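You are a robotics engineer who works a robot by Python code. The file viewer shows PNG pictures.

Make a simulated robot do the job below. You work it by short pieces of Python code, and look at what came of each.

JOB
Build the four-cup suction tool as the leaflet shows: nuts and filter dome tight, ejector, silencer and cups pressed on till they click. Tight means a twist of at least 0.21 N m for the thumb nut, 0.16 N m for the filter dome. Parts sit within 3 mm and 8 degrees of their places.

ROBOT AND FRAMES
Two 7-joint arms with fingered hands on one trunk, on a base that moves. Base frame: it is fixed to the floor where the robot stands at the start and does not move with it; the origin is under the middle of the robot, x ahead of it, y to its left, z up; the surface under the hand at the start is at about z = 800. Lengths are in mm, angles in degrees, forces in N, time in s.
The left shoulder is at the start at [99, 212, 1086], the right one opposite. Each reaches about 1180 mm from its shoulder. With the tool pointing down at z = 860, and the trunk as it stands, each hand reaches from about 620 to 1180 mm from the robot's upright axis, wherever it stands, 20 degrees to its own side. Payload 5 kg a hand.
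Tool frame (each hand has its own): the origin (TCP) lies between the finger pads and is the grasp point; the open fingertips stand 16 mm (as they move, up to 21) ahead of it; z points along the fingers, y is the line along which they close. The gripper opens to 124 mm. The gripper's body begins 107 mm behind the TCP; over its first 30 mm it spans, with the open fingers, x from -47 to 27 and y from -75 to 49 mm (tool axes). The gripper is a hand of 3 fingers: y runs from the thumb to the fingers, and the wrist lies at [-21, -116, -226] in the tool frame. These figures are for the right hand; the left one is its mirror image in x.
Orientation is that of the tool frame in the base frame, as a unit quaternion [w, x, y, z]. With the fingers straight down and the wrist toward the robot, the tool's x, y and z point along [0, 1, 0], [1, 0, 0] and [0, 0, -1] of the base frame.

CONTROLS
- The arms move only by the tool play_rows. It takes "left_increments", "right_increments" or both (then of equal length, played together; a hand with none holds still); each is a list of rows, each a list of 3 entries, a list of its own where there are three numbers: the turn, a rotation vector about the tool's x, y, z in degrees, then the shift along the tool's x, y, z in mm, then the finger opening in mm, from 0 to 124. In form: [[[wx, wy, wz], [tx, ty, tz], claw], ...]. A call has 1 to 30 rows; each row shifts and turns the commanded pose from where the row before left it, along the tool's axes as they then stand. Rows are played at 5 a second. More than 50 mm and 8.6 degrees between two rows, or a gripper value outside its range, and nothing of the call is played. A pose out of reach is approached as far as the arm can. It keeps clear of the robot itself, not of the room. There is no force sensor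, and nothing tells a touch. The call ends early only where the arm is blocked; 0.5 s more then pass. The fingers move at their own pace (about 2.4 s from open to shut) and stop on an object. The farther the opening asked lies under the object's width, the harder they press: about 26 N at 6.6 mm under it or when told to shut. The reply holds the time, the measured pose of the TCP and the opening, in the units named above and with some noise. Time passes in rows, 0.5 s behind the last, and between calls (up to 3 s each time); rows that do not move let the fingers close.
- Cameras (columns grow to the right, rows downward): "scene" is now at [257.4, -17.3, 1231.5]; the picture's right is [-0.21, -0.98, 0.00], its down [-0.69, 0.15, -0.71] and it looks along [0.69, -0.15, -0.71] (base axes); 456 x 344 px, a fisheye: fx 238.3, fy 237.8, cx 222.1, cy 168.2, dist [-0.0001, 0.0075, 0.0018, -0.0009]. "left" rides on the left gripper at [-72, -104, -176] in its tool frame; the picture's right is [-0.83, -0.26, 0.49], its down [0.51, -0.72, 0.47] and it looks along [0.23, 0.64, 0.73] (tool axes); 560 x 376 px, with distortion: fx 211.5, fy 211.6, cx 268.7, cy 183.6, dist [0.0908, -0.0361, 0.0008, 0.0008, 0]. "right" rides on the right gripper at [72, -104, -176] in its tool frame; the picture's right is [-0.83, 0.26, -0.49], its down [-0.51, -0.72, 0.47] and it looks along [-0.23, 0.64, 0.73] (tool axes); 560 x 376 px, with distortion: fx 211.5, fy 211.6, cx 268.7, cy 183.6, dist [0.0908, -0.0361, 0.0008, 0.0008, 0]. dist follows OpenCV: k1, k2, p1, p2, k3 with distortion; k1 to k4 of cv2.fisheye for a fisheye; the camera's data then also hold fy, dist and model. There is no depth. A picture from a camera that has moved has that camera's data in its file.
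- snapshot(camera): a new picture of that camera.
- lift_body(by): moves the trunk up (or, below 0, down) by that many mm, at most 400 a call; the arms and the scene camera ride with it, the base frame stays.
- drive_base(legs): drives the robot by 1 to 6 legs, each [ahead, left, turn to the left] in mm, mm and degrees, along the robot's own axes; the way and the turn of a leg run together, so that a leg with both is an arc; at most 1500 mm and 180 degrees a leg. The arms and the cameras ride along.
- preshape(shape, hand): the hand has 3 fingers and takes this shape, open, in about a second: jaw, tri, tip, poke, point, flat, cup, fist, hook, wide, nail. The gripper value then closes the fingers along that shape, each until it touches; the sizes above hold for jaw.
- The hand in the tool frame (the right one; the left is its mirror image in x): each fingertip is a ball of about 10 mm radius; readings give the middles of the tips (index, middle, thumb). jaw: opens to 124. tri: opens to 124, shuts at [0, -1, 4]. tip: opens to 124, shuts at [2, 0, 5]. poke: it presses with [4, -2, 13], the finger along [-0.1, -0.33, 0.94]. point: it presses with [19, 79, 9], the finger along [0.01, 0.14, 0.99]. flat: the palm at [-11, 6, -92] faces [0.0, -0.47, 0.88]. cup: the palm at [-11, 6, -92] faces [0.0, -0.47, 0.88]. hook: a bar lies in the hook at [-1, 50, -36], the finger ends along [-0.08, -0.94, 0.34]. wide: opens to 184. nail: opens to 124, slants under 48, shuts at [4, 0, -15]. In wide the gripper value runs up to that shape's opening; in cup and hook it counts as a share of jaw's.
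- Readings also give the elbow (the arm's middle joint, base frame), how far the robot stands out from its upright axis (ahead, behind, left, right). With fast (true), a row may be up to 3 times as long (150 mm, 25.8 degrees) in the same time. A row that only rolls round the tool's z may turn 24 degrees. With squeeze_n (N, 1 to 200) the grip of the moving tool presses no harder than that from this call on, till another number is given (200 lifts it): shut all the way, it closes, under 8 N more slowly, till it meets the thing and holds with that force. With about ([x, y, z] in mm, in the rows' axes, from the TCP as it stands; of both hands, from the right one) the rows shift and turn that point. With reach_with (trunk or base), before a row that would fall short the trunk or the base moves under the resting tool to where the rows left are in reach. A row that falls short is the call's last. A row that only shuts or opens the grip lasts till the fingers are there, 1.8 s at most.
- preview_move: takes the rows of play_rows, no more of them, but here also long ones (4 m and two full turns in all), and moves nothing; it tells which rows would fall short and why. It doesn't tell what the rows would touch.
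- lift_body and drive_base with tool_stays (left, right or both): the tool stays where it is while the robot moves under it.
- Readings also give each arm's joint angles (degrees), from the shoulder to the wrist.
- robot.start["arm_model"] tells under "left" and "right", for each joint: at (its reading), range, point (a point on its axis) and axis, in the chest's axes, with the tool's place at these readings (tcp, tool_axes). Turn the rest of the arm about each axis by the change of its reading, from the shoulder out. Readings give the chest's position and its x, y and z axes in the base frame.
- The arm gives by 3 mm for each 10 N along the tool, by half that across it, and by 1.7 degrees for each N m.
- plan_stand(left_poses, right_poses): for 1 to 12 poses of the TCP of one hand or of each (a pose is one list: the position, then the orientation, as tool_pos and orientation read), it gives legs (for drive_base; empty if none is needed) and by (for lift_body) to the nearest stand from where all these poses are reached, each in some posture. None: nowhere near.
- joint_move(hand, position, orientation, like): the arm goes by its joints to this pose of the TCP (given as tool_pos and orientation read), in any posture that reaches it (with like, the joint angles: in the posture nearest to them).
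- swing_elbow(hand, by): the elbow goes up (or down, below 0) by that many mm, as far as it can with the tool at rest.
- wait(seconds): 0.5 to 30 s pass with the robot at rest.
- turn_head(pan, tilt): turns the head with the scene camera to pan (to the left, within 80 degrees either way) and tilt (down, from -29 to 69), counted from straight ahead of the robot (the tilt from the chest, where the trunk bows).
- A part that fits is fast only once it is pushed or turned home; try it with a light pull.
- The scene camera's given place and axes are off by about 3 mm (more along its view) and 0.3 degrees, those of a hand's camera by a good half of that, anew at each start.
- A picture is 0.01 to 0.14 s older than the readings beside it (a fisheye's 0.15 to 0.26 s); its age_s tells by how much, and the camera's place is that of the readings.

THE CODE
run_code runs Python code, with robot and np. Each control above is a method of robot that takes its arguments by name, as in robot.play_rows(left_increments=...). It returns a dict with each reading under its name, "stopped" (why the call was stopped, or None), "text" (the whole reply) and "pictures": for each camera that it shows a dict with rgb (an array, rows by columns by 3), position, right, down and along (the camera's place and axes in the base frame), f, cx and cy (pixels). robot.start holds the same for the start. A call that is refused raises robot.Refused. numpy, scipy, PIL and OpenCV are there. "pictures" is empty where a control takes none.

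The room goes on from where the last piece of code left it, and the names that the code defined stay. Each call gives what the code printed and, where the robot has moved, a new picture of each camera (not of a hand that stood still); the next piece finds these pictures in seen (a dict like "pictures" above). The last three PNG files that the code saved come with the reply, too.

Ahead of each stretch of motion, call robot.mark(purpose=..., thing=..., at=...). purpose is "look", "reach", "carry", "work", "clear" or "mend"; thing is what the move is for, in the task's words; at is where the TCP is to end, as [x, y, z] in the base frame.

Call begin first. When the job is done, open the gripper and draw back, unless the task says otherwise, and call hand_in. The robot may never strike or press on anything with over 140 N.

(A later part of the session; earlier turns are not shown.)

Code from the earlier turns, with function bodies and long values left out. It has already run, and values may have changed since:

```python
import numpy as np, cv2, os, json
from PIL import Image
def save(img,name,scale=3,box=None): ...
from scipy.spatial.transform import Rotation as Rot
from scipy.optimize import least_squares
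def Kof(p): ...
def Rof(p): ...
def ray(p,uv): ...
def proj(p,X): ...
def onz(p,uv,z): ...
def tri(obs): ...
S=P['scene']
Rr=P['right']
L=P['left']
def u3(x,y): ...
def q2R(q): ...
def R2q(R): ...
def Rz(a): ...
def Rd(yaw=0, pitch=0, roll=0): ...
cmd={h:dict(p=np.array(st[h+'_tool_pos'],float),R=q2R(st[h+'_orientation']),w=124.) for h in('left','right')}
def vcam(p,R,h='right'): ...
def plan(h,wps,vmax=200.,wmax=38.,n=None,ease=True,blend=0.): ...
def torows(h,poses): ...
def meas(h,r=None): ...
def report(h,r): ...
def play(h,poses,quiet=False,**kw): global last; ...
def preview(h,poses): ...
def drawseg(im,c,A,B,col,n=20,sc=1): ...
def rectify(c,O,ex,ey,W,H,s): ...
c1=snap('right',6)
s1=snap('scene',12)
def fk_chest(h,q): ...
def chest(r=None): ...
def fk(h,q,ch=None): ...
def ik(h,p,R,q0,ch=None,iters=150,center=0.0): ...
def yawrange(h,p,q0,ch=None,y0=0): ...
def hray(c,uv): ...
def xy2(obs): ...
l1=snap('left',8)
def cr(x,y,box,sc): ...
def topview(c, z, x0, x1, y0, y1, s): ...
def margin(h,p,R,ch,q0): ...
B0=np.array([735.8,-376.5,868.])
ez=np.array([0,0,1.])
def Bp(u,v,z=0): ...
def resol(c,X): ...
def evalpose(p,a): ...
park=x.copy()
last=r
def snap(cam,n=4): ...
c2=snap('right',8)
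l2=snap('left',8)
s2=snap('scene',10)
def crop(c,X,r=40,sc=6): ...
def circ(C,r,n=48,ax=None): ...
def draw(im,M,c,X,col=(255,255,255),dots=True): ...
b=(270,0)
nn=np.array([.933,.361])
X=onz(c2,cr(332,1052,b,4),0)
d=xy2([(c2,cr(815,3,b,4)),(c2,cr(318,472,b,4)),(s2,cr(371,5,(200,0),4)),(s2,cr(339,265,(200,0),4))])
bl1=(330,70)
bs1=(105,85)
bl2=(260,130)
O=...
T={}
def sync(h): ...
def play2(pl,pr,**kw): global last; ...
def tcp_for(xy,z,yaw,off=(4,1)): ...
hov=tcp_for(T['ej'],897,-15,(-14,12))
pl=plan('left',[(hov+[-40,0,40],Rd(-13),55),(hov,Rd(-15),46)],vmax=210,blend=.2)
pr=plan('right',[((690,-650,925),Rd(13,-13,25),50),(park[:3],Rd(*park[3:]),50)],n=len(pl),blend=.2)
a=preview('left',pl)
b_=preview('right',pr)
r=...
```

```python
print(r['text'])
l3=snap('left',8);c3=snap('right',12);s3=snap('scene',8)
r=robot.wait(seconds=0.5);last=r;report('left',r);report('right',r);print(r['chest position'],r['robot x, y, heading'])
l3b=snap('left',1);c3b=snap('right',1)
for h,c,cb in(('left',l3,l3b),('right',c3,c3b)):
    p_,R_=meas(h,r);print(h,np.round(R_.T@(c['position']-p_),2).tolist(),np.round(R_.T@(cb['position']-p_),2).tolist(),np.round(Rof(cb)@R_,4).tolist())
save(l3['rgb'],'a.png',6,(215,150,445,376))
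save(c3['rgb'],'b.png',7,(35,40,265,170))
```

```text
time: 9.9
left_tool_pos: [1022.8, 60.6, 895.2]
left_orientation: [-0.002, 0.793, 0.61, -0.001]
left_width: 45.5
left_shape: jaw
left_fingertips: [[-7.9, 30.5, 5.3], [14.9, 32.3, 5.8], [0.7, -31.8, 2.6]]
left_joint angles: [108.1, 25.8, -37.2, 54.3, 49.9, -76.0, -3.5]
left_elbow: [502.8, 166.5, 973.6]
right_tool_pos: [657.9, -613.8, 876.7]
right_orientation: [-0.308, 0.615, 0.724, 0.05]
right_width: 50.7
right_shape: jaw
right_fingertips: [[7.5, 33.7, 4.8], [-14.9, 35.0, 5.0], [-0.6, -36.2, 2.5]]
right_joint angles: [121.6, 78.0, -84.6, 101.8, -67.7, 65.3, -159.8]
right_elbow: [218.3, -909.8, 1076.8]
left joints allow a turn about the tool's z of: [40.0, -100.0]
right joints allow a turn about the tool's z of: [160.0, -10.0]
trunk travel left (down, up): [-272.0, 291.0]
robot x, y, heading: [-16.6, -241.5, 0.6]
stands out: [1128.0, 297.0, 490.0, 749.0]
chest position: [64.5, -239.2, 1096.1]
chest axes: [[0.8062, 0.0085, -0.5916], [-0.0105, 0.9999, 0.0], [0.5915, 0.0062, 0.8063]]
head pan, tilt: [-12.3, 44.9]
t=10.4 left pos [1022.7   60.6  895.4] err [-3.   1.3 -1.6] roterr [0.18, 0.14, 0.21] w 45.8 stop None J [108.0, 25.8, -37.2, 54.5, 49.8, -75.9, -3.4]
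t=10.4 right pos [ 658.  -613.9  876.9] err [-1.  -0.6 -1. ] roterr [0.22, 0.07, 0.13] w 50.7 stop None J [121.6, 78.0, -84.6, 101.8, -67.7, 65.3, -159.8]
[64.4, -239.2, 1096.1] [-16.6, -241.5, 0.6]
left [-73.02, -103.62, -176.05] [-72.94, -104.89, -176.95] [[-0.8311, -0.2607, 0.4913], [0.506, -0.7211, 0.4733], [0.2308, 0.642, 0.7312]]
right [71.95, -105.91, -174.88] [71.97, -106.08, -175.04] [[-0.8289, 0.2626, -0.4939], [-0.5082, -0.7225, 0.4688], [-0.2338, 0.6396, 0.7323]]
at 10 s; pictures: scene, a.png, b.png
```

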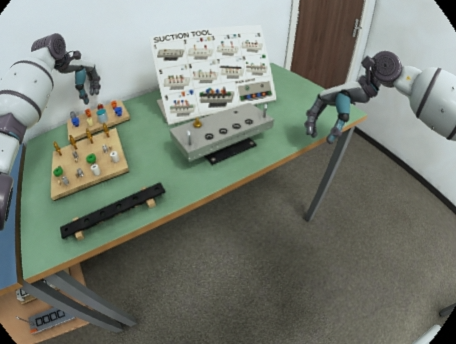

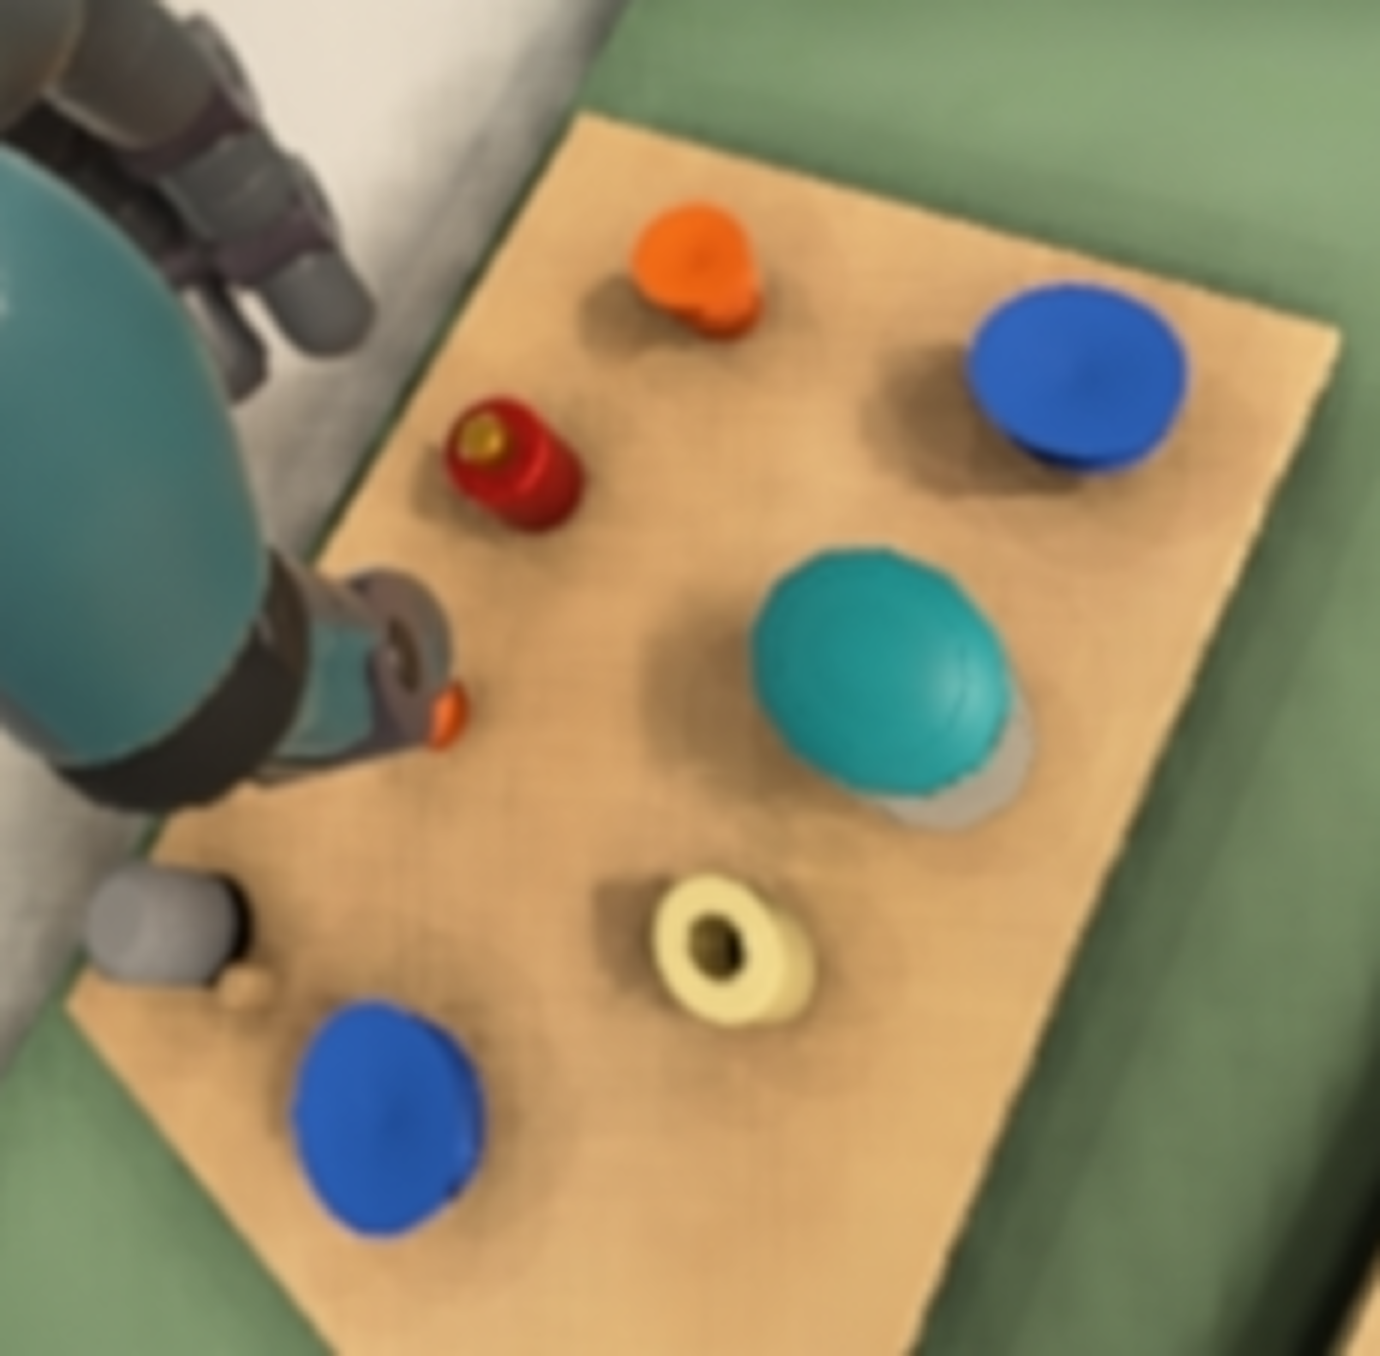

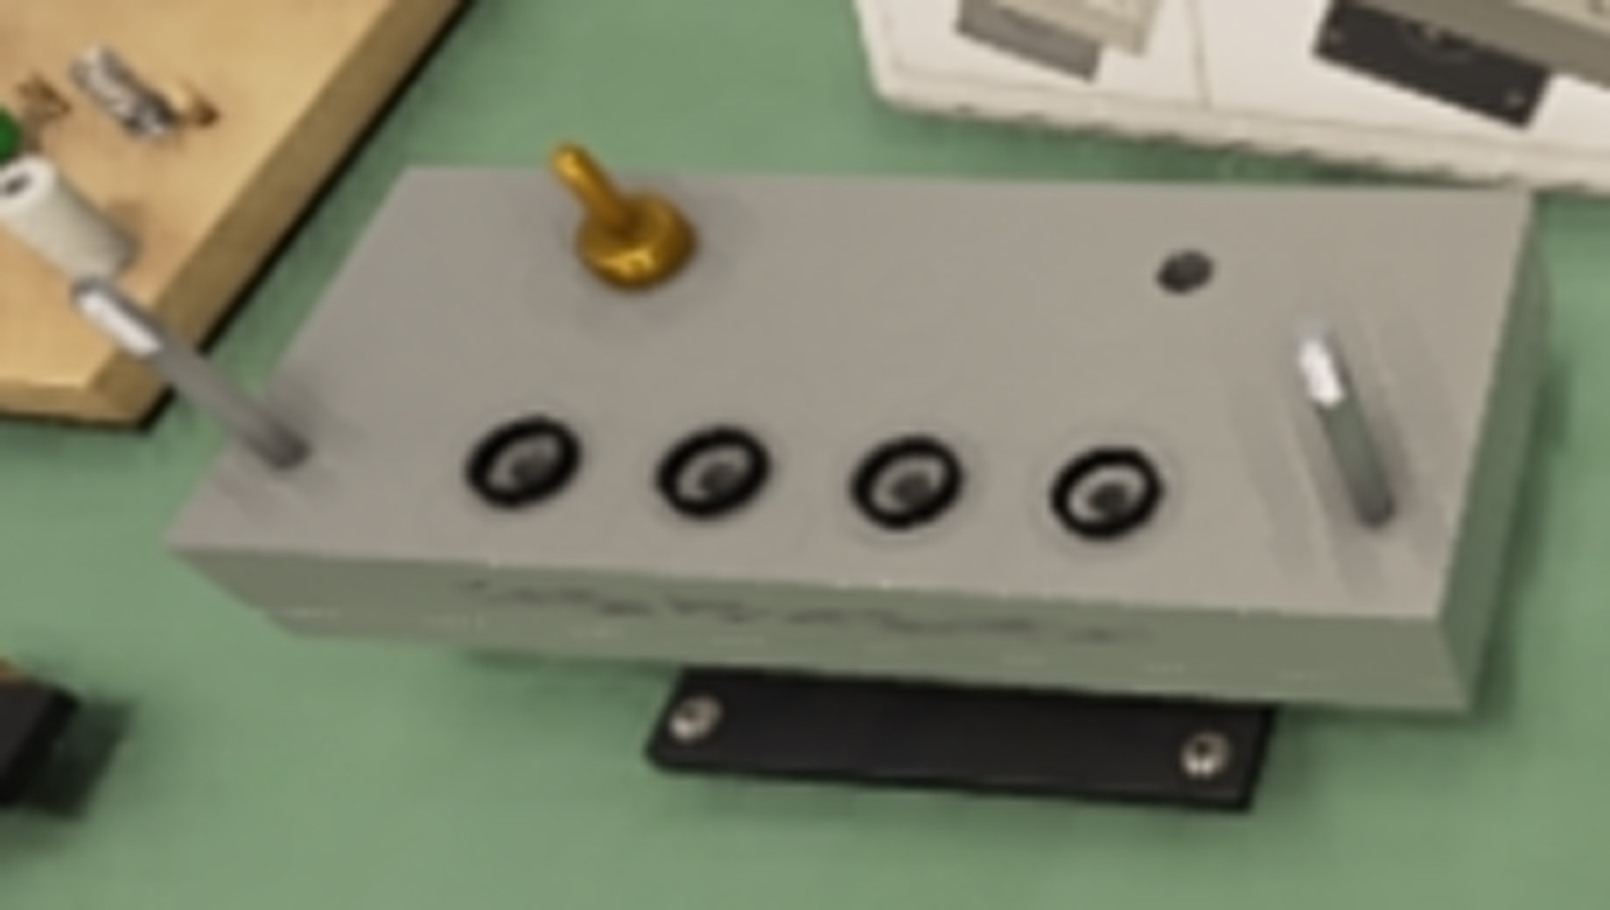

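```python
def shift(a,b,box):
    g=lambda im:cv2.cvtColor(im[box[1]:box[3],box[0]:box[2]],cv2.COLOR_RGB2GRAY).astype(np.float32)
    W=np.eye(2,3,dtype=np.float32);cc,W=cv2.findTransformECC(g(a),g(b),W,cv2.MOTION_TRANSLATION,(3,100,1e-6),None,3);return np.round(W[:,2].astype(float),2).tolist()
l3c=snap('left',8);c3c=snap('right',8)
print(shift(l3['rgb'],l3c['rgb'],(300,180,440,370)),np.round(proj(l3c,T['dome'])-proj(l3,T['dome']),2).tolist())
print(shift(c3['rgb'],c3c['rgb'],(60,55,260,160)),np.round(proj(c3c,B0)-proj(c3,B0),2).tolist())
print(l3['position'],l3b['position'],l3c['position'],seen['left']['position'])
print(c3['position'],c3b['position'],c3c['position'],seen['right']['position'])
print(robot.preview_move(left_increments=[[[0,0,0],[0,0,0],46]])['text']);p_,R_=meas('left');print(p_+np.array(last['left_fingertips'])@R_.T)
```

```text
[0.28, 0.19] [0.49, -0.74]
[-0.07, 0.16] [0.01, 0.11]
[ 904.3   15.9 1071.6] [ 903.1   16.3 1072.5] [ 903.1   16.3 1072.5] [ 903.1   16.3 1072.5]
[ 623.8 -656.2 1086.7] [ 623.7 -656.3 1086.9] [ 623.7 -656.3 1086.9] [ 623.7 -656.3 1086.9]
every row is in reach
left fingertips at the last pose, as now bent (base frame): [[1054.0, 44.0, 892.0], [1061.0, 66.0, 891.0], [993.0, 69.0, 894.0]]
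[[1051.8   45.6  890.5]
 [1058.5   66.8  890.3]
 [ 989.4   68.8  892.5]]
at 10 s; pictures: scene
```

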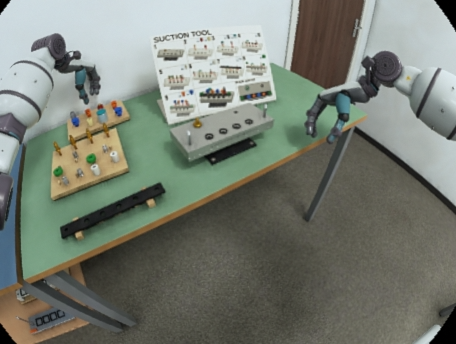

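```python
print(l3['sd'],np.round(np.degrees(Rot.from_matrix(Rof(l3b).T@Rof(l3)).as_rotvec()),3).tolist(),l3['age_s'],l3b['age_s'])
print(np.round(np.degrees(Rot.from_matrix(Rof(c3b).T@Rof(c3)).as_rotvec()),3).tolist())
import glob
fs=sorted(glob.glob('pics/*'));print(len(fs),fs[-4:])
```

```text
[0. 0. 0.] [0.083, -0.201, 0.054] 0.024 0.034
[-0.009, -0.036, 0.001]
260 ['pics/121_right.json', 'pics/121_right.png', 'pics/121_scene.json', 'pics/121_scene.png']
at 10 s; pictures: none, as the robot has not moved
```

```python
def tag(c,cam,tool=None):
    c['cam']=cam
    if tool is not None: c['tp']=(np.array(tool[0],float),q2R(tool[1]))
    return c
tag(S,'scene');tag(s1,'scene');tag(s2,'scene');tag(s3,'scene')
tag(Rr,'right',([651.9,-236.4,1111.5],[0,.707,.707,-.001]));tag(L,'left',([795.6,333.8,1114.5],[.001,.708,.707,0]))
tag(l1,'left',([793.8,333.7,1114.3],[.001,.708,.707,0]));tag(c1,'right',([870.8,-536.3,985.6],[.032,.659,.751,.036]))
tag(l2,'left',([771.6,100.3,1113.7],[0,.703,.711,.001]));tag(c2,'right',([856.1,-767.1,985.9],[.032,.656,.754,.035]))
tag(l3,'left',([1022.8,60.6,895.2],[-.002,.793,.61,-.001]));tag(c3,'right',([657.9,-613.8,876.7],[-.308,.615,.724,.05]))
V={'S':S,'s1':s1,'s2':s2,'Rr':Rr,'l1':l1,'l2':l2,'l3':l3,'c1':c1,'c3':c3,'c2':c2}
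OB=[]
def add(name,view,xy,box,sc,sig=.4): OB.append((name,view,np.array(cr(*xy,box,sc)),sig))
for k,v in O.items():
    if k.startswith(('pg','sp_','pl','sil')): continue
    for vn,bx,sc,uv in zip(('l1','s1','l2','Rr'),(bl1,bs1,bl2,(0,0)),(6,10,5,3),v):
        if uv: add(k,vn,uv,bx,sc,.4)
for k,uv in {'ej':(482,436),'filt':(716,946),'orR':(694,256),'blR':(1078,372),'smallFR':(1342,332),'smallBR':(582,111),'smallBL':(66,1003)}.items(): add(k,'l3',uv,(215,150),6,.4)
add('smallBR','l1',(513,150),bl1,6);add('smallBR','l2',(337,60),bl2,5);add('smallBR','Rr',(613,308),(0,0),3)
add('smallBL','l1',(119,558),bl1,6);add('smallBL','l2',(59,350),bl2,5);add('smallBL','Rr',(336,199),(0,0),3)
for k,uv in {'r1':(524,462),'r2':(714,472),'r3':(907,482),'r4':(1106,492),'eh':(1186,272),'kBL':(407,168),'kFL':(165,545),'kFR':(1439,617),'kBR':(1532,190),'bigFR':(80,385),'spc2':(16,183)}.items(): add(k,'c3',uv,(35,40),7,.4)
for k,uv in {'r4':(402,782),'eh':(627,360),'kBR':(1094,308),'kFR':(885,1017)}.items(): add(k,'c1',uv,(0,190),6,.4)
for k,uv in {'r1':(758,780),'kBL':(667,649),'kFL':(652,816)}.items(): add(k,'Rr',uv,(0,0),3,.5)
for k,uv in {'r1':(687,968),'r2':(765,932),'r3':(835,900),'r4':(901,871),'eh':(780,797),'kBL':(362,910),'kFL':(588,1076),'kFR':(1048,861)}.items(): add(k,'S',uv,(210,10),8,.4)
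for k,uv in {'r1':(38,545),'r2':(94,523),'r3':(147,504),'r4':(198,486),'eh':(146,447),'kFR':(297,478),'kBR':(203,412)}.items(): add(k,'s2',uv,(200,0),4,.4)
NOM={'left':(np.array([-72.,-104,-176]),np.array([[-.83,-.26,.49],[.51,-.72,.47],[.23,.64,.73]])),'right':None}
def mount0(cam):
    cs=[c for c in V.values() if c['cam']==cam and 'tp' in c]
    t=np.mean([c['tp'][1].T@(c['position']-c['tp'][0]) for c in cs],axis=0)
    M=Rot.from_matrix([Rof(c)@c['tp'][1] for c in cs]).mean().as_matrix();return t,M
M0={h:mount0(h) for h in('left','right')}
MO={'left':np.zeros(6),'right':np.zeros(6),'scene':np.zeros(6)}
def fix(c,mo=None,dv=None):
    m=(mo or MO)[c['cam']].copy()
    d=dict(c)
    if c['cam']=='scene': pos=np.array(c['position'])+Rof(c).T@m[:3];M=Rof(c)
    else:
        t,Mm=M0[c['cam']];p,R=c['tp']
        if dv is not None: p=p+dv[:3];R=Rot.from_rotvec(np.radians(dv[3:])).as_matrix()@R;dv=None
        pos=p+R@(t+m[:3]);M=Mm@R.T
    M=Rot.from_rotvec(np.radians(m[3:])).as_matrix()@M
    if dv is not None: pos=pos+dv[:3];M=M@Rot.from_rotvec(np.radians(dv[3:])).as_matrix().T
    d['position']=pos;d['right'],d['down'],d['along']=M;return d
def BA(verbose=True,sp=.5,sr=.06):
    names=sorted({o[0] for o in OB if sum(q[0]==o[0] for q in OB)>1});ob=[o for o in OB if o[0] in names];vs=sorted({o[1] for o in ob})
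    X0=np.array([tri([(fix(V[o[1]]),o[2]) for o in ob if o[0]==n])[0] for n in names])
    byv={v:[o for o in ob if o[1]==v] for v in vs};idx={v:[names.index(o[0]) for o in byv[v]] for v in vs}
    def un(x): return {'left':x[:6],'right':x[6:12],'scene':x[12:18]},x[18:18+6*len(vs)].reshape(-1,6),x[18+6*len(vs):].reshape(-1,3)
    def f(x):
        mo,dv,X=un(x);out=[mo['left']/[1.7,1.7,1.7,.17,.17,.17],mo['right']/[1.7,1.7,1.7,.17,.17,.17],mo['scene']/[3,3,5,.3,.3,.3]]
        for i,v in enumerate(vs):
            k=2.5 if (V[v]['cam']=='scene' or v in('Rr','l1','c1')) else 1
            out.append(dv[i]/np.array([sp*k]*3+[sr*(1.6 if k>1 else 1)]*3))
            out.append(((proj(fix(V[v],mo,dv[i]),X[idx[v]])-[o[2] for o in byv[v]])/np.array([o[3] for o in byv[v]])[:,None]).ravel())
        return np.concatenate(out)
    s=least_squares(f,np.r_[MO['left'],MO['right'],MO['scene'],np.zeros(6*len(vs)),X0.ravel()],loss='soft_l1',f_scale=2.)
    mo,dv,X=un(s.x);cov=np.linalg.inv(s.jac.T@s.jac);sd=np.sqrt(np.diag(cov))
    if verbose:
        for i,k in enumerate(mo): print(k,np.round(mo[k],2).tolist(),np.round(sd[6*i:6*i+6],2).tolist())
        for i,v in enumerate(vs):
            e=proj(fix(V[v],mo,dv[i]),X[idx[v]])-[o[2] for o in byv[v]];print(v,np.round(dv[i],2).tolist(),'rms',round(float(np.sqrt((e**2).mean())),2),[(o[0],np.round(x,1).tolist()) for o,x in zip(byv[v],e) if np.abs(x).max()>.8])
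    return {k:v.copy() for k,v in mo.items()},dict(zip(vs,dv)),dict(zip(names,X))
MO,DV,X_=BA()
print(M0['left'][0],M0['right'][0])
for k,v in X_.items(): print(k,v)
```

```text
left [0.71, -0.12, -0.77, 0.09, -0.11, -0.0] [1.36, 1.32, 1.32, 0.12, 0.12, 0.12]
right [-0.21, -0.39, 0.29, 0.07, -0.1, 0.03] [1.36, 1.28, 1.24, 0.12, 0.13, 0.12]
scene [0.41, 0.75, -2.59, 0.06, -0.25, 0.06] [2.05, 2.04, 2.65, 0.18, 0.18, 0.17]
Rr [0.95, 0.03, 0.96, 0.04, -0.05, -0.03] rms 0.27 [('smallFL', [-0.1, 1.0])]
S [-0.43, -0.15, -0.1, 0.01, 0.01, -0.05] rms 0.2 []
c1 [-0.99, 0.21, -1.13, -0.0, 0.0, -0.01] rms 0.12 []
c3 [-0.02, -0.06, -0.05, -0.02, 0.01, 0.02] rms 0.13 []
l1 [0.1, -0.89, -0.55, -0.0, 0.01, -0.03] rms 0.22 []
l2 [-0.11, -0.09, -0.02, -0.02, 0.02, 0.01] rms 0.21 []
l3 [0.15, 0.26, 0.17, 0.01, -0.01, -0.0] rms 0.15 []
s1 [0.44, -0.13, 0.19, -0.02, -0.0, -0.01] rms 0.22 []
s2 [-0.22, 0.26, -0.08, -0.01, 0.0, 0.04] rms 0.28 []
[ -73.7 -104.2 -175.9] [  72.2 -105.8 -175.8]
bigBR [896.1 -39.5 819.1]
bigFR [ 696.8 -101.4  818. ]
blL [958.7 122.1 846.3]
blR [973.1 -41.3 846.9]
dome [956.5  14.7 858.5]
eh [ 811.6 -416.8  868. ]
ej [1034.8   40.5  847.2]
filt [946.4  61.5 842. ]
kBL [ 764.1 -223.5  868.5]
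kBR [ 861.5 -474.6  867.3]
kFL [ 660.5 -263.   867.9]
kFR [ 756.1 -515.5  867.5]
nutL [713.1 113.8 833.2]
nutR [745.4  12.2 833.6]
orL [1011.8   86.   845.8]
orR [1034.2  -14.2  846.2]
r1 [ 708.5 -321.4  869.8]
r2 [ 723.6 -360.7  869.8]
r3 [ 738.6 -399.5  869.5]
r4 [ 753.5 -438.9  869.5]
smallBL [1020.   187.4  817.5]
smallBR [1100.7  -26.8  818.9]
smallFL [880.5 132.1 815.6]
smallFR [961.1 -80.2 817.1]
spc1 [692.4 -14.  841.9]
spc2 [732.6 -63.8 842.3]
at 10 s; pictures: none, as the robot has not moved
```

```python
def look(cam,n=6):
    c=snap(cam,n);c['cam']=cam
    if cam!='scene': c['tp']=meas(cam)
    c['raw']=(c['position'].copy(),Rof(c).copy())
    f=fix(c);f['src']=c;return f
def VV(v): return fix(V[v],MO,DV.get(v))
def sheet(items,name,cols=3):
    H=max(i.shape[0] for i in items);W=max(i.shape[1] for i in items)
    its=[np.pad(i,((0,H-i.shape[0]+4),(0,W-i.shape[1]+4),(0,0))) for i in items]
    while len(its)%cols: its.append(np.zeros_like(its[0]))
    Image.fromarray(np.vstack([np.hstack(its[i:i+cols]) for i in range(0,len(its),cols)])).save(name)
def ov(c,base,prof,r=24,sc=10,col=(255,255,255),center=None,extra=(),ax=None,gain=1.):
    base=np.array(base,float);a=ez if ax is None else ax
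    im,M=crop(c,center if center is not None else base+a*np.mean([z for _,z in prof]),r,sc)
    if gain!=1: im=np.clip(255*(im/255.)**(1/gain),0,255).astype(np.uint8)
    for rr,z in prof: draw(im,M,c,circ(base+a*z,rr,28,ax),col)
    for b2,p2,col2 in extra:
        for rr,z in p2: draw(im,M,c,circ(np.array(b2)+ez*z,rr,28),col2)
    return im
ZB=817.5
def at(k,z=ZB): return np.array([X_[k][0],X_[k][1],z])
PR={'ej':[(10,0),(10,22),(4,30)],'filt':[(10,0),(10,24),(4.5,24)],'dome':[(19,0),(19,37)],'or':[(7,0),(11,29)],'bl':[(7,0),(16,29)],'sil':[(9,0),(9,33)]}
X_['sil']=np.array([1007.5,148.5,852])
ims=[]
for k,pk in(('ej','ej'),('filt','filt'),('dome','dome'),('orR','or'),('blR','bl'),('sil','sil')): ims.append(ov(VV('l3'),at(k),PR[pk],r=28,sc=9))
sheet(ims,'a.png')
ims=[]
for v in('l1','s1'):
  for k,pk in(('ej','ej'),('filt','filt'),('dome','dome'),('orR','or'),('blR','bl'),('sil','sil')): ims.append(ov(VV(v),at(k),PR[pk],r=16 if v=='l1' else 10,sc=12 if v=='l1' else 19))
sheet(ims,'b.png',4)
```

```text
at 10 s; pictures: a.png, b.png
```

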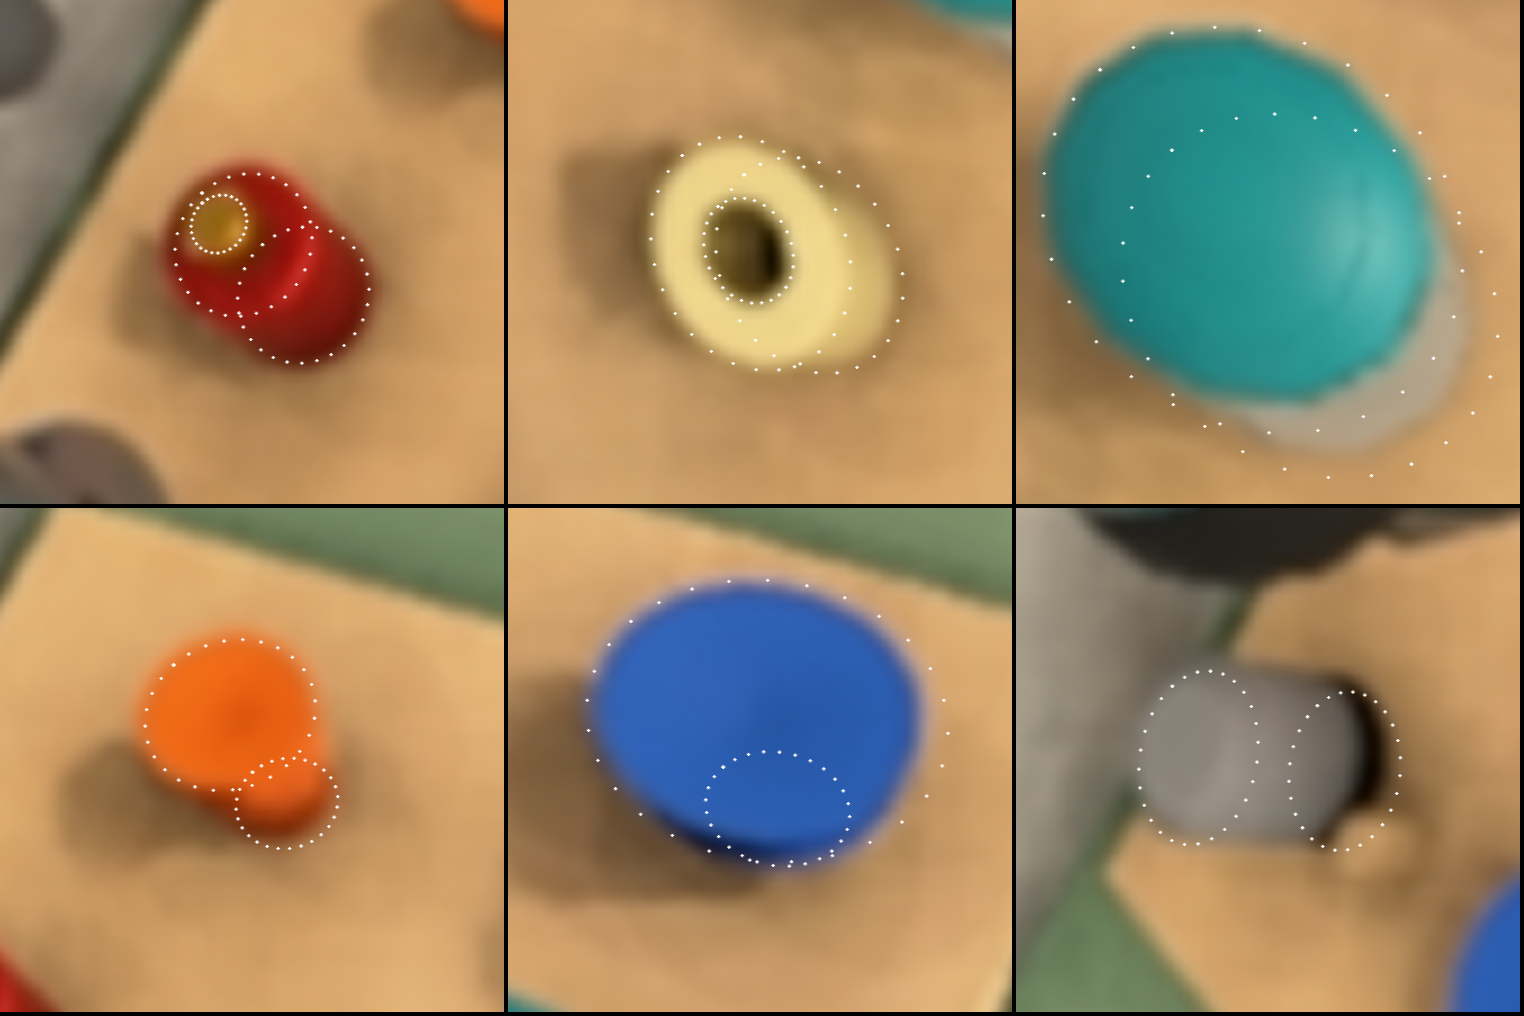

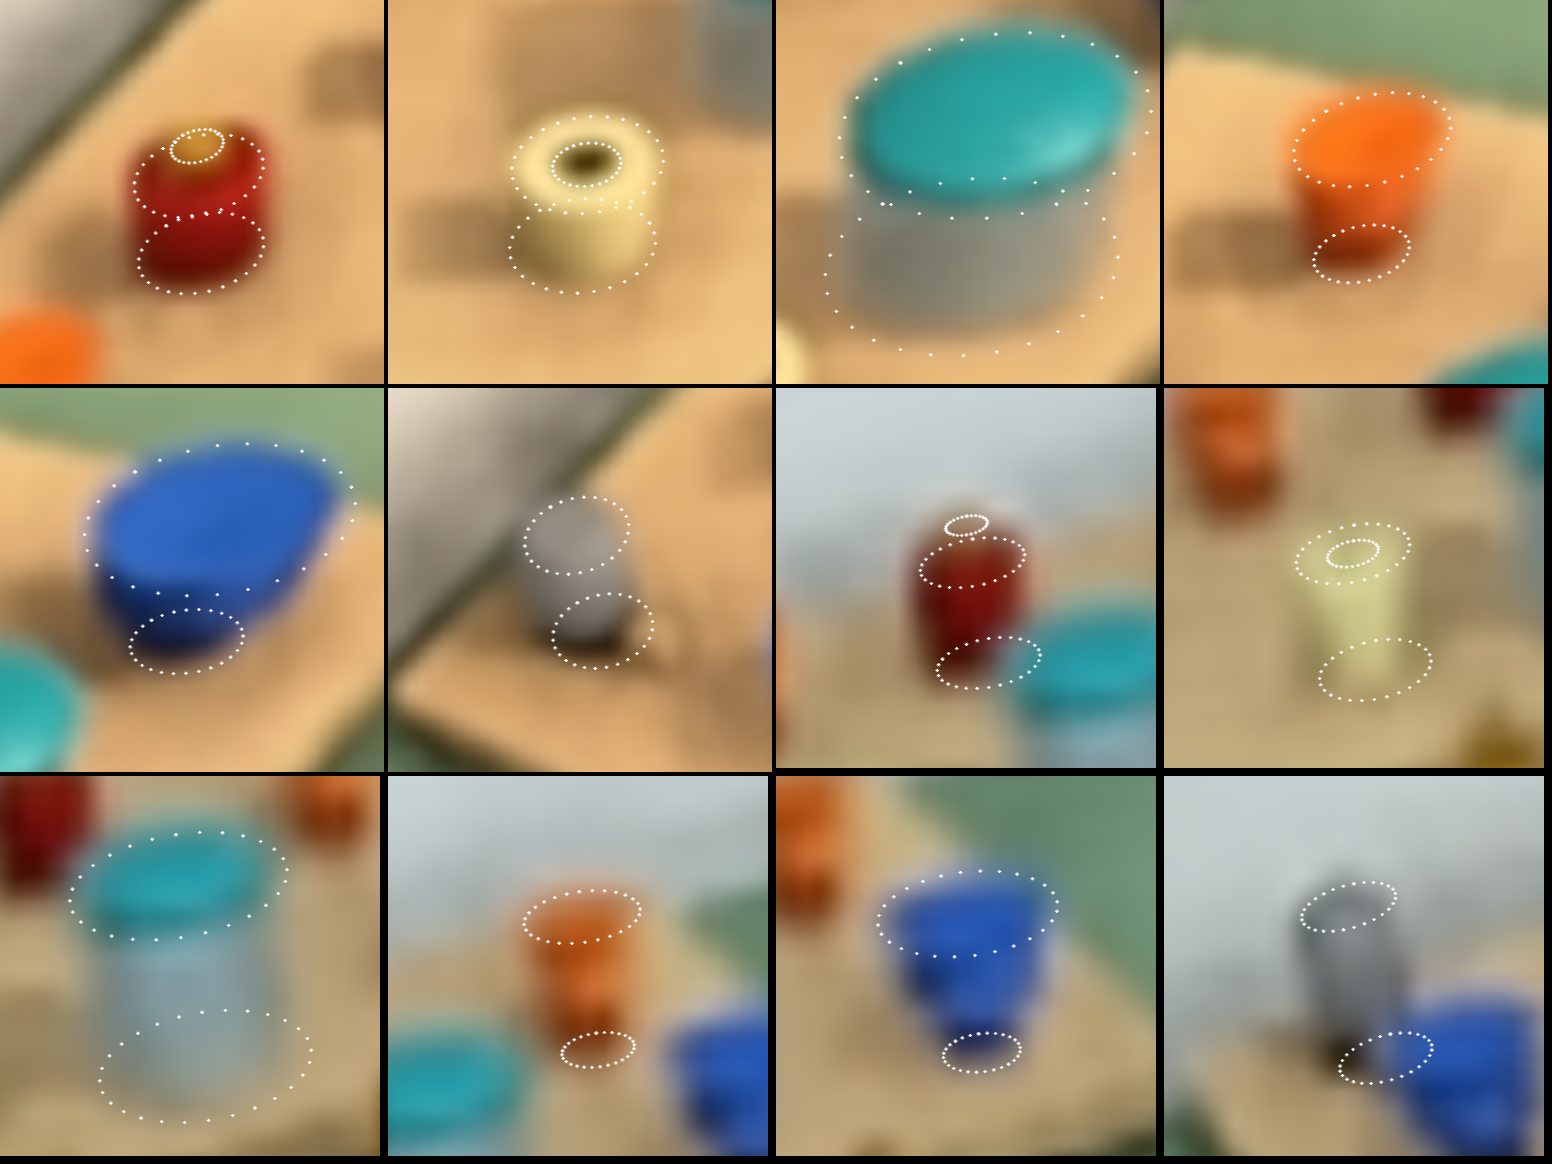

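```python
def handov(c,tp,tips,r=40,sc=9):
    p,R=tp
    im,M=crop(c,p+R@[0,10,-40],r,sc)
    for y in(40,60,80):
        draw(im,M,c,np.array([p+R@[0,y,z] for z in(-100,15)]),(255,255,0),False)
    for z in(0,-20,-40,-60): draw(im,M,c,np.array([p+R@[0,y,z] for y in(-70,90)]),(0,255,255),False)
    draw(im,M,c,p+np.array(tips)@R.T,(255,0,0))
    return im
ims=[handov(fix(s3),c3['tp'],last['right_fingertips'],45,8),handov(fix(s2),c2['tp'],[[7.9,36.2,4.8],[-15.6,36.3,4.2],[.1,-37.2,2.7]],36,10)]
c=fix(l3);p,R=l3['tp'];im,M=crop(c,p+R@[0,10,-20],72,5)
for y in(40,60,80): draw(im,M,c,np.array([p+R@[-8,y,z] for z in np.linspace(-100,15,8)]),(255,255,0),False)
for z in(0,-20,-40,-60): draw(im,M,c,np.array([p+R@[-8,y,z] for y in np.linspace(0,90,5)]),(0,255,255),False)
draw(im,M,c,p+np.array(last['left_fingertips'])@R.T,(255,0,0));ims.append(im)
ims.append(handov(fix(s3),l3['tp'],last['left_fingertips'],36,10))
sheet(ims,'a.png',2)
```

```text
at 10 s; pictures: a.png
```

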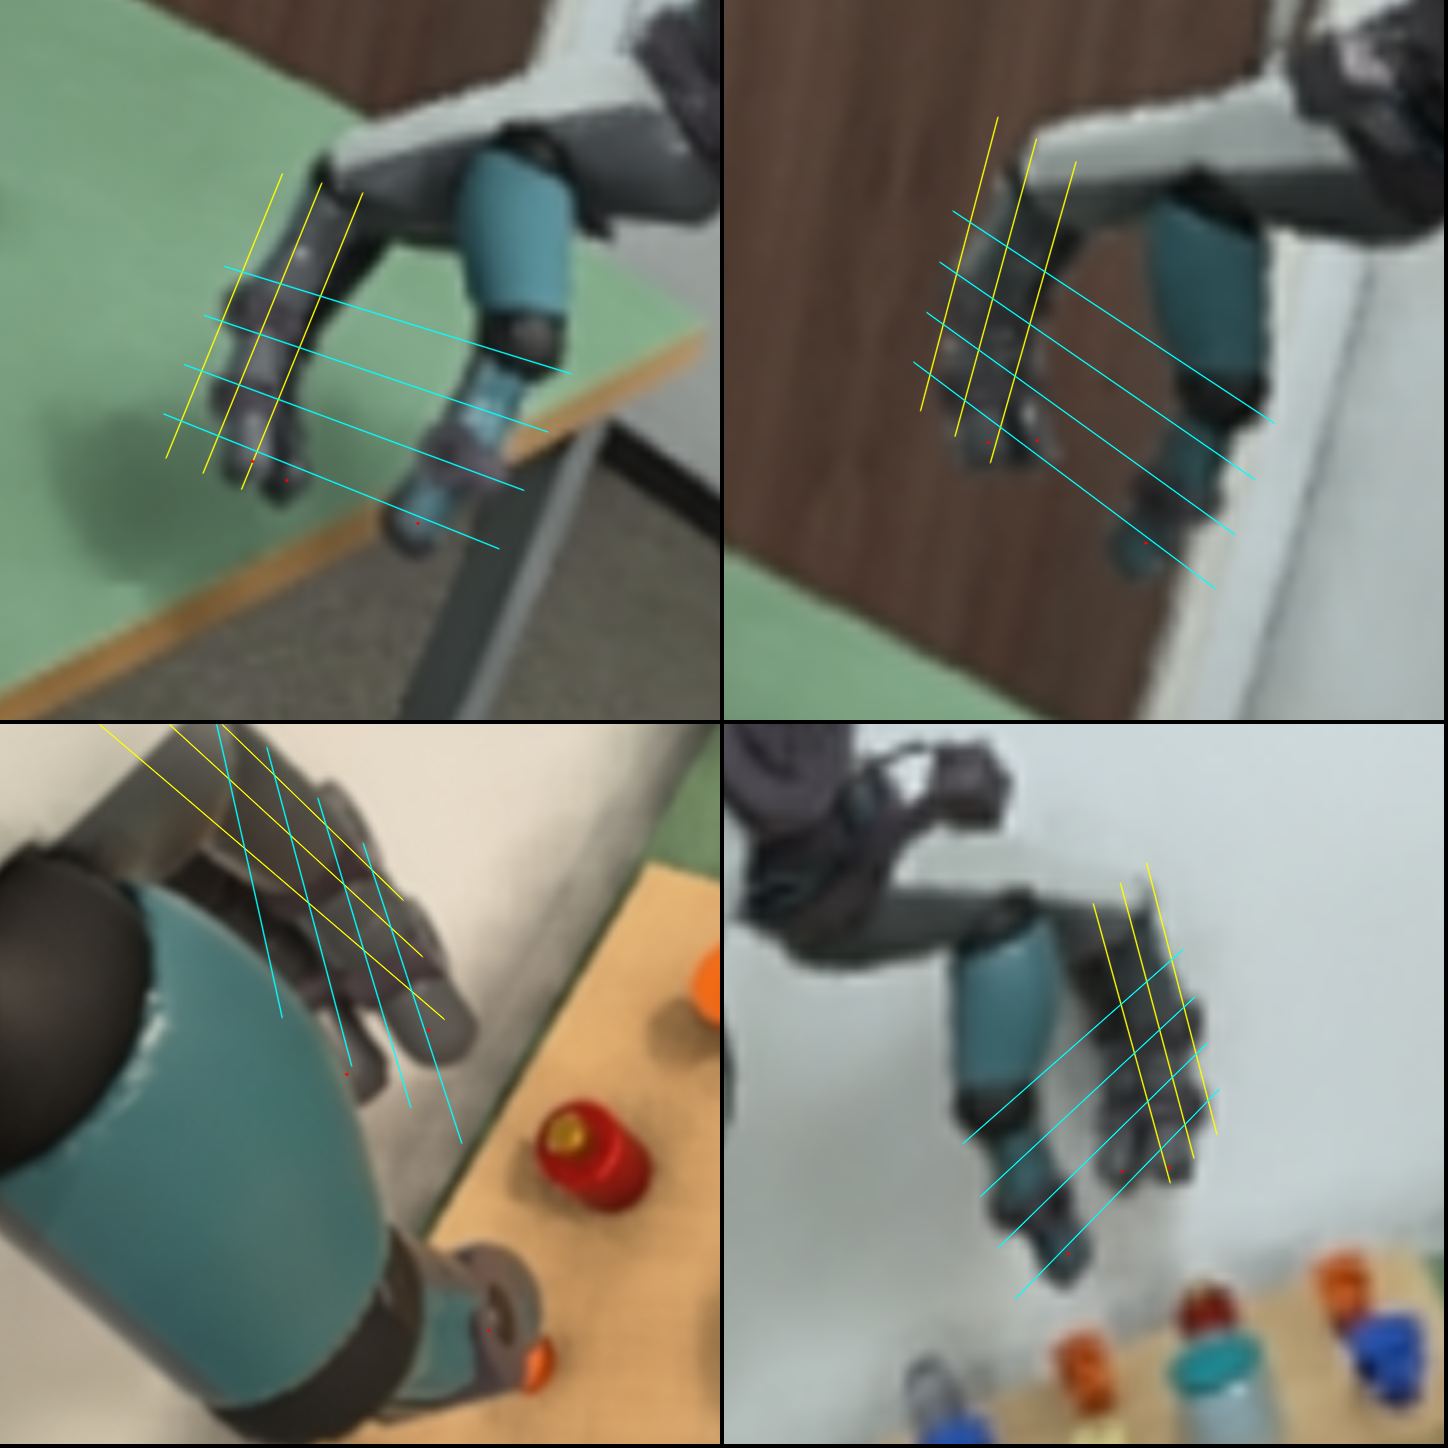

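```python
def bias(h='left'):
    p,R=meas(h);return p-cmd[h]['p']
def go(wps,h='left',comp=None,check=True,quiet=False,vmax=200.,wmax=38.,blend=.2,n=None,ease=True,**kw):
    b=bias(h) if comp is None else np.array(comp,float)
    w2=[((None if w[0] is None else np.array(w[0],float)-b),)+tuple(w[1:]) for w in wps]
    poses=plan(h,w2,vmax=vmax,wmax=wmax,blend=blend,n=n,ease=ease)
    if check:
        t=preview(h,poses)
        if 'every row is in reach' not in t: print('NOT MOVED:',t);raise RuntimeError('reach')
    r=play(h,poses,quiet=True,**kw)
    p,R=meas(h);goal=[w[0] for w in wps if w[0] is not None]
    if not quiet:
        e=np.degrees(Rot.from_matrix(R@cmd[h]['R'].T).as_rotvec())
        print(f"t={r['time']} rows {len(poses)} pos",p,'miss',(p-np.array(goal[-1])) if goal else None,'bias',bias(h),'rot',np.round(e,2).tolist(),'w',r[h+'_width'],r['stopped'],'J',np.round(r[h+'_joint angles']).astype(int).tolist())
    if 'out of reach' in r['text'] or r['stopped']: print(r['text']);raise RuntimeError('short')
    return r
def grip(w,h='left',rows=1,d=(0,0,0),**kw):
    r=play(h,[(cmd[h]['p']+np.array(d,float),cmd[h]['R'],w)]*rows,quiet=True,**kw)
    print(f"t={r['time']} grip pos",meas(h)[0],'bias',bias(h),'w',r[h+'_width'],'tips',r[h+'_fingertips'],r['stopped']);return r
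g=tcp_for(X_['ej'],837.5,-22,(4,1.5));print(g)
robot.mark(purpose='reach',thing='ejector',at=g.round().tolist())
r=go([(g+[0,0,32],Rd(-22),42),(g,Rd(-22),40)],vmax=90)
l4=look('left');
sheet([ov(l4,at('ej',818),[(10.5,0),(10.5,23),(4,29)],r=45,sc=9),ov(look('scene'),at('ej',818),[(10.5,0),(10.5,23),(4,29)],r=30,sc=13)],'a.png',2)
print(last['left_fingertips'])
```

```text
[1031.9   37.4  837.5]
t=12.0 rows 6 pos [1033.9   36.8  839.9] miss [ 2.  -0.6  2.4] bias [-0.9  0.7  0.8] rot [-0.29, 0.22, -0.02] w 40.3 None J [107, 24, -38, 49, 54, -71, -12]
[[-8.2, 28.5, 5.1], [15.6, 30.1, 5.1], [-0.3, -31.9, 2.6]]
at 12 s; pictures: scene, left, a.png
```

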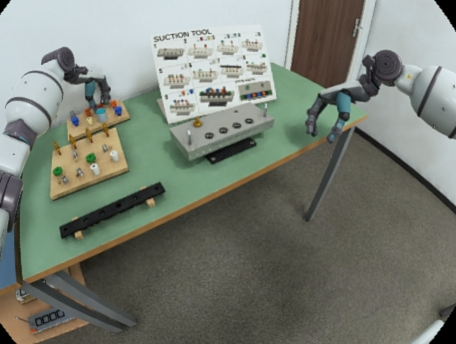

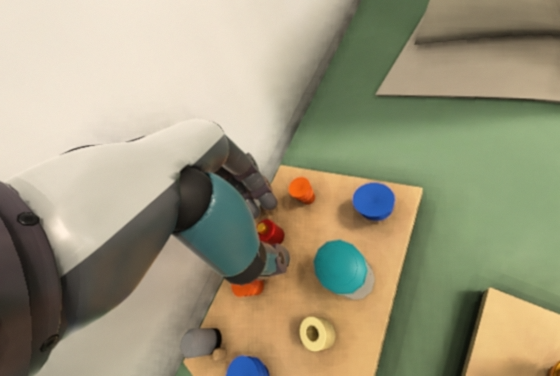

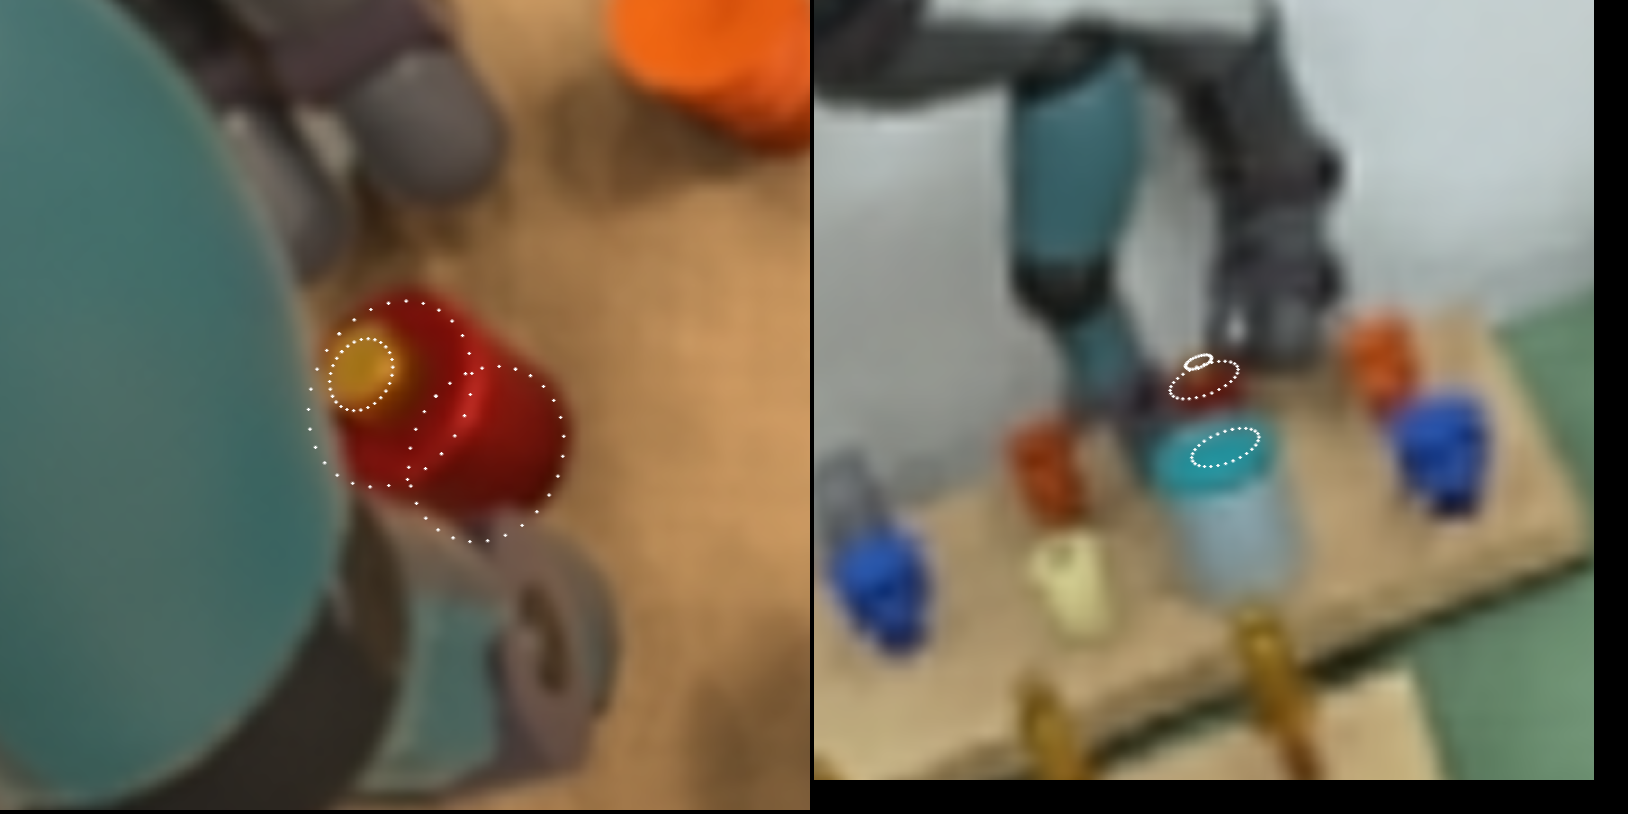

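```python
def close(d=(0,0,0),wmid=None,w=0,h='left',**kw):
    p=cmd[h]['p']+np.array(d,float);R=cmd[h]['R'];poses=[]
    if np.linalg.norm(d)>0: poses.append((p,R,wmid if wmid is not None else cmd[h]['w']))
    poses.append((p,R,w))
    r=play(h,poses,quiet=True,**kw)
    print(f"t={r['time']} closed pos",meas(h)[0],'bias',bias(h),'w',r[h+'_width'],'tips',r[h+'_fingertips'],r['stopped']);return r
r=close((-1.5,-.7,-2),34)
l5=look('left')
sheet([ov(l5,at('ej',818),[(10.5,0),(10.5,23),(4,29)],r=45,sc=9)],'a.png',1)
```

```text
t=13.6 closed pos [1031.4   34.7  838.2] bias [-1.9 -0.7  1.1] w 12.9 tips [[-8.3, 10.6, 5.2], [15.3, 14.8, 5.7], [0.2, -21.8, 3.7]] None
at 14 s; pictures: scene, left, a.png
```

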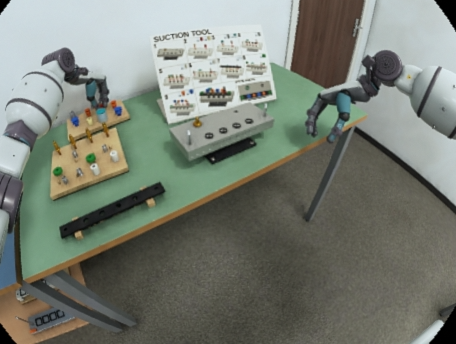

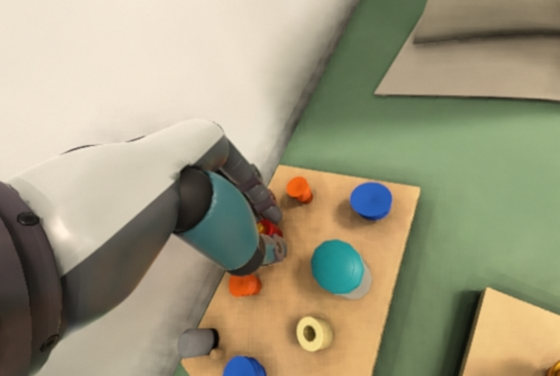

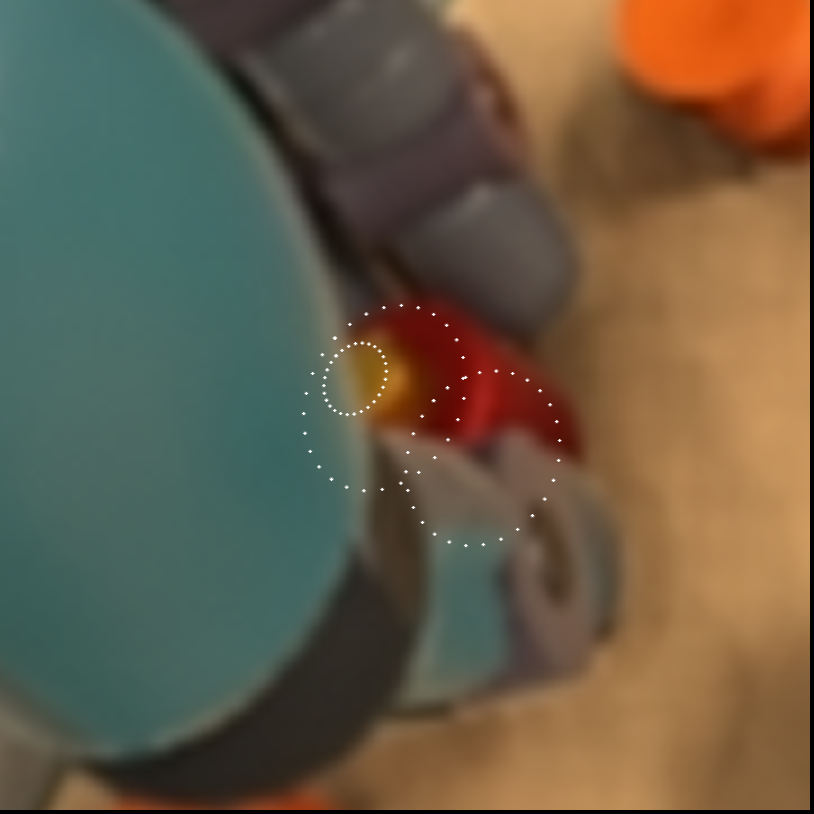

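```python
def rawcam(f):
    d=dict(f);d['position']=f['src']['raw'][0];d['right'],d['down'],d['along']=f['src']['raw'][1];return d
def blob(c,X,r=5,dark=True,it=3):
    uv=proj(c,np.array(X,float));g=c['rgb'].astype(float).mean(2)
    for i in range(it):
        u,v=int(round(uv[0])),int(round(uv[1]));ys,xs=np.mgrid[v-r-1:v+r+2,u-r-1:u+r+2];m=(np.hypot(xs-uv[0],ys-uv[1])<=r)
        p=g[ys,xs];lo,hi=np.percentile(p[m],[5,90]);w=np.clip(((hi+lo)/2+(hi-lo)*.25-p)/((hi-lo)*.5),0,1)*m
        uv=np.array([(w*xs).sum(),(w*ys).sum()])/w.sum()
    return uv
for nm,c in(('l3',fix(l3)),('l4',l4),('l5',l5)):
    uv=blob(c,X_['filt'],9);print(nm,np.round(uv-proj(c,X_['filt']),2).tolist(),(np.round(uv-proj(rawcam(c),X_['filt']),2).tolist() if 'src' in c else ''))
    if 'src' in c: p,R=c['tp'];print('   raw mount',np.round(R.T@(c['src']['raw'][0]-p),2).tolist(),np.round(np.degrees(Rot.from_matrix(c['src']['raw'][1]@R@M0['left'][1].T).as_rotvec()),2).tolist())
ims=[]
for c in(l4,l5):
    for k,pr in(('filt',[(10,24),(4.5,24)]),('orR',[(11,28.5)]),('blR',[(15,29)])): ims.append(ov(c,at(k,818),pr,r=26,sc=9))
sheet(ims,'a.png')
```

```text
l3 [0.44, 0.22] 
l4 [0.87, -1.26] [1.45, 0.82]
   raw mount [-73.43, -105.88, -176.48] [0.01, 0.07, -0.08]
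l5 [3.24, -0.04] [-0.22, 0.7]
   raw mount [-71.05, -104.25, -177.19] [0.05, 0.01, -0.09]
at 14 s; pictures: a.png
```

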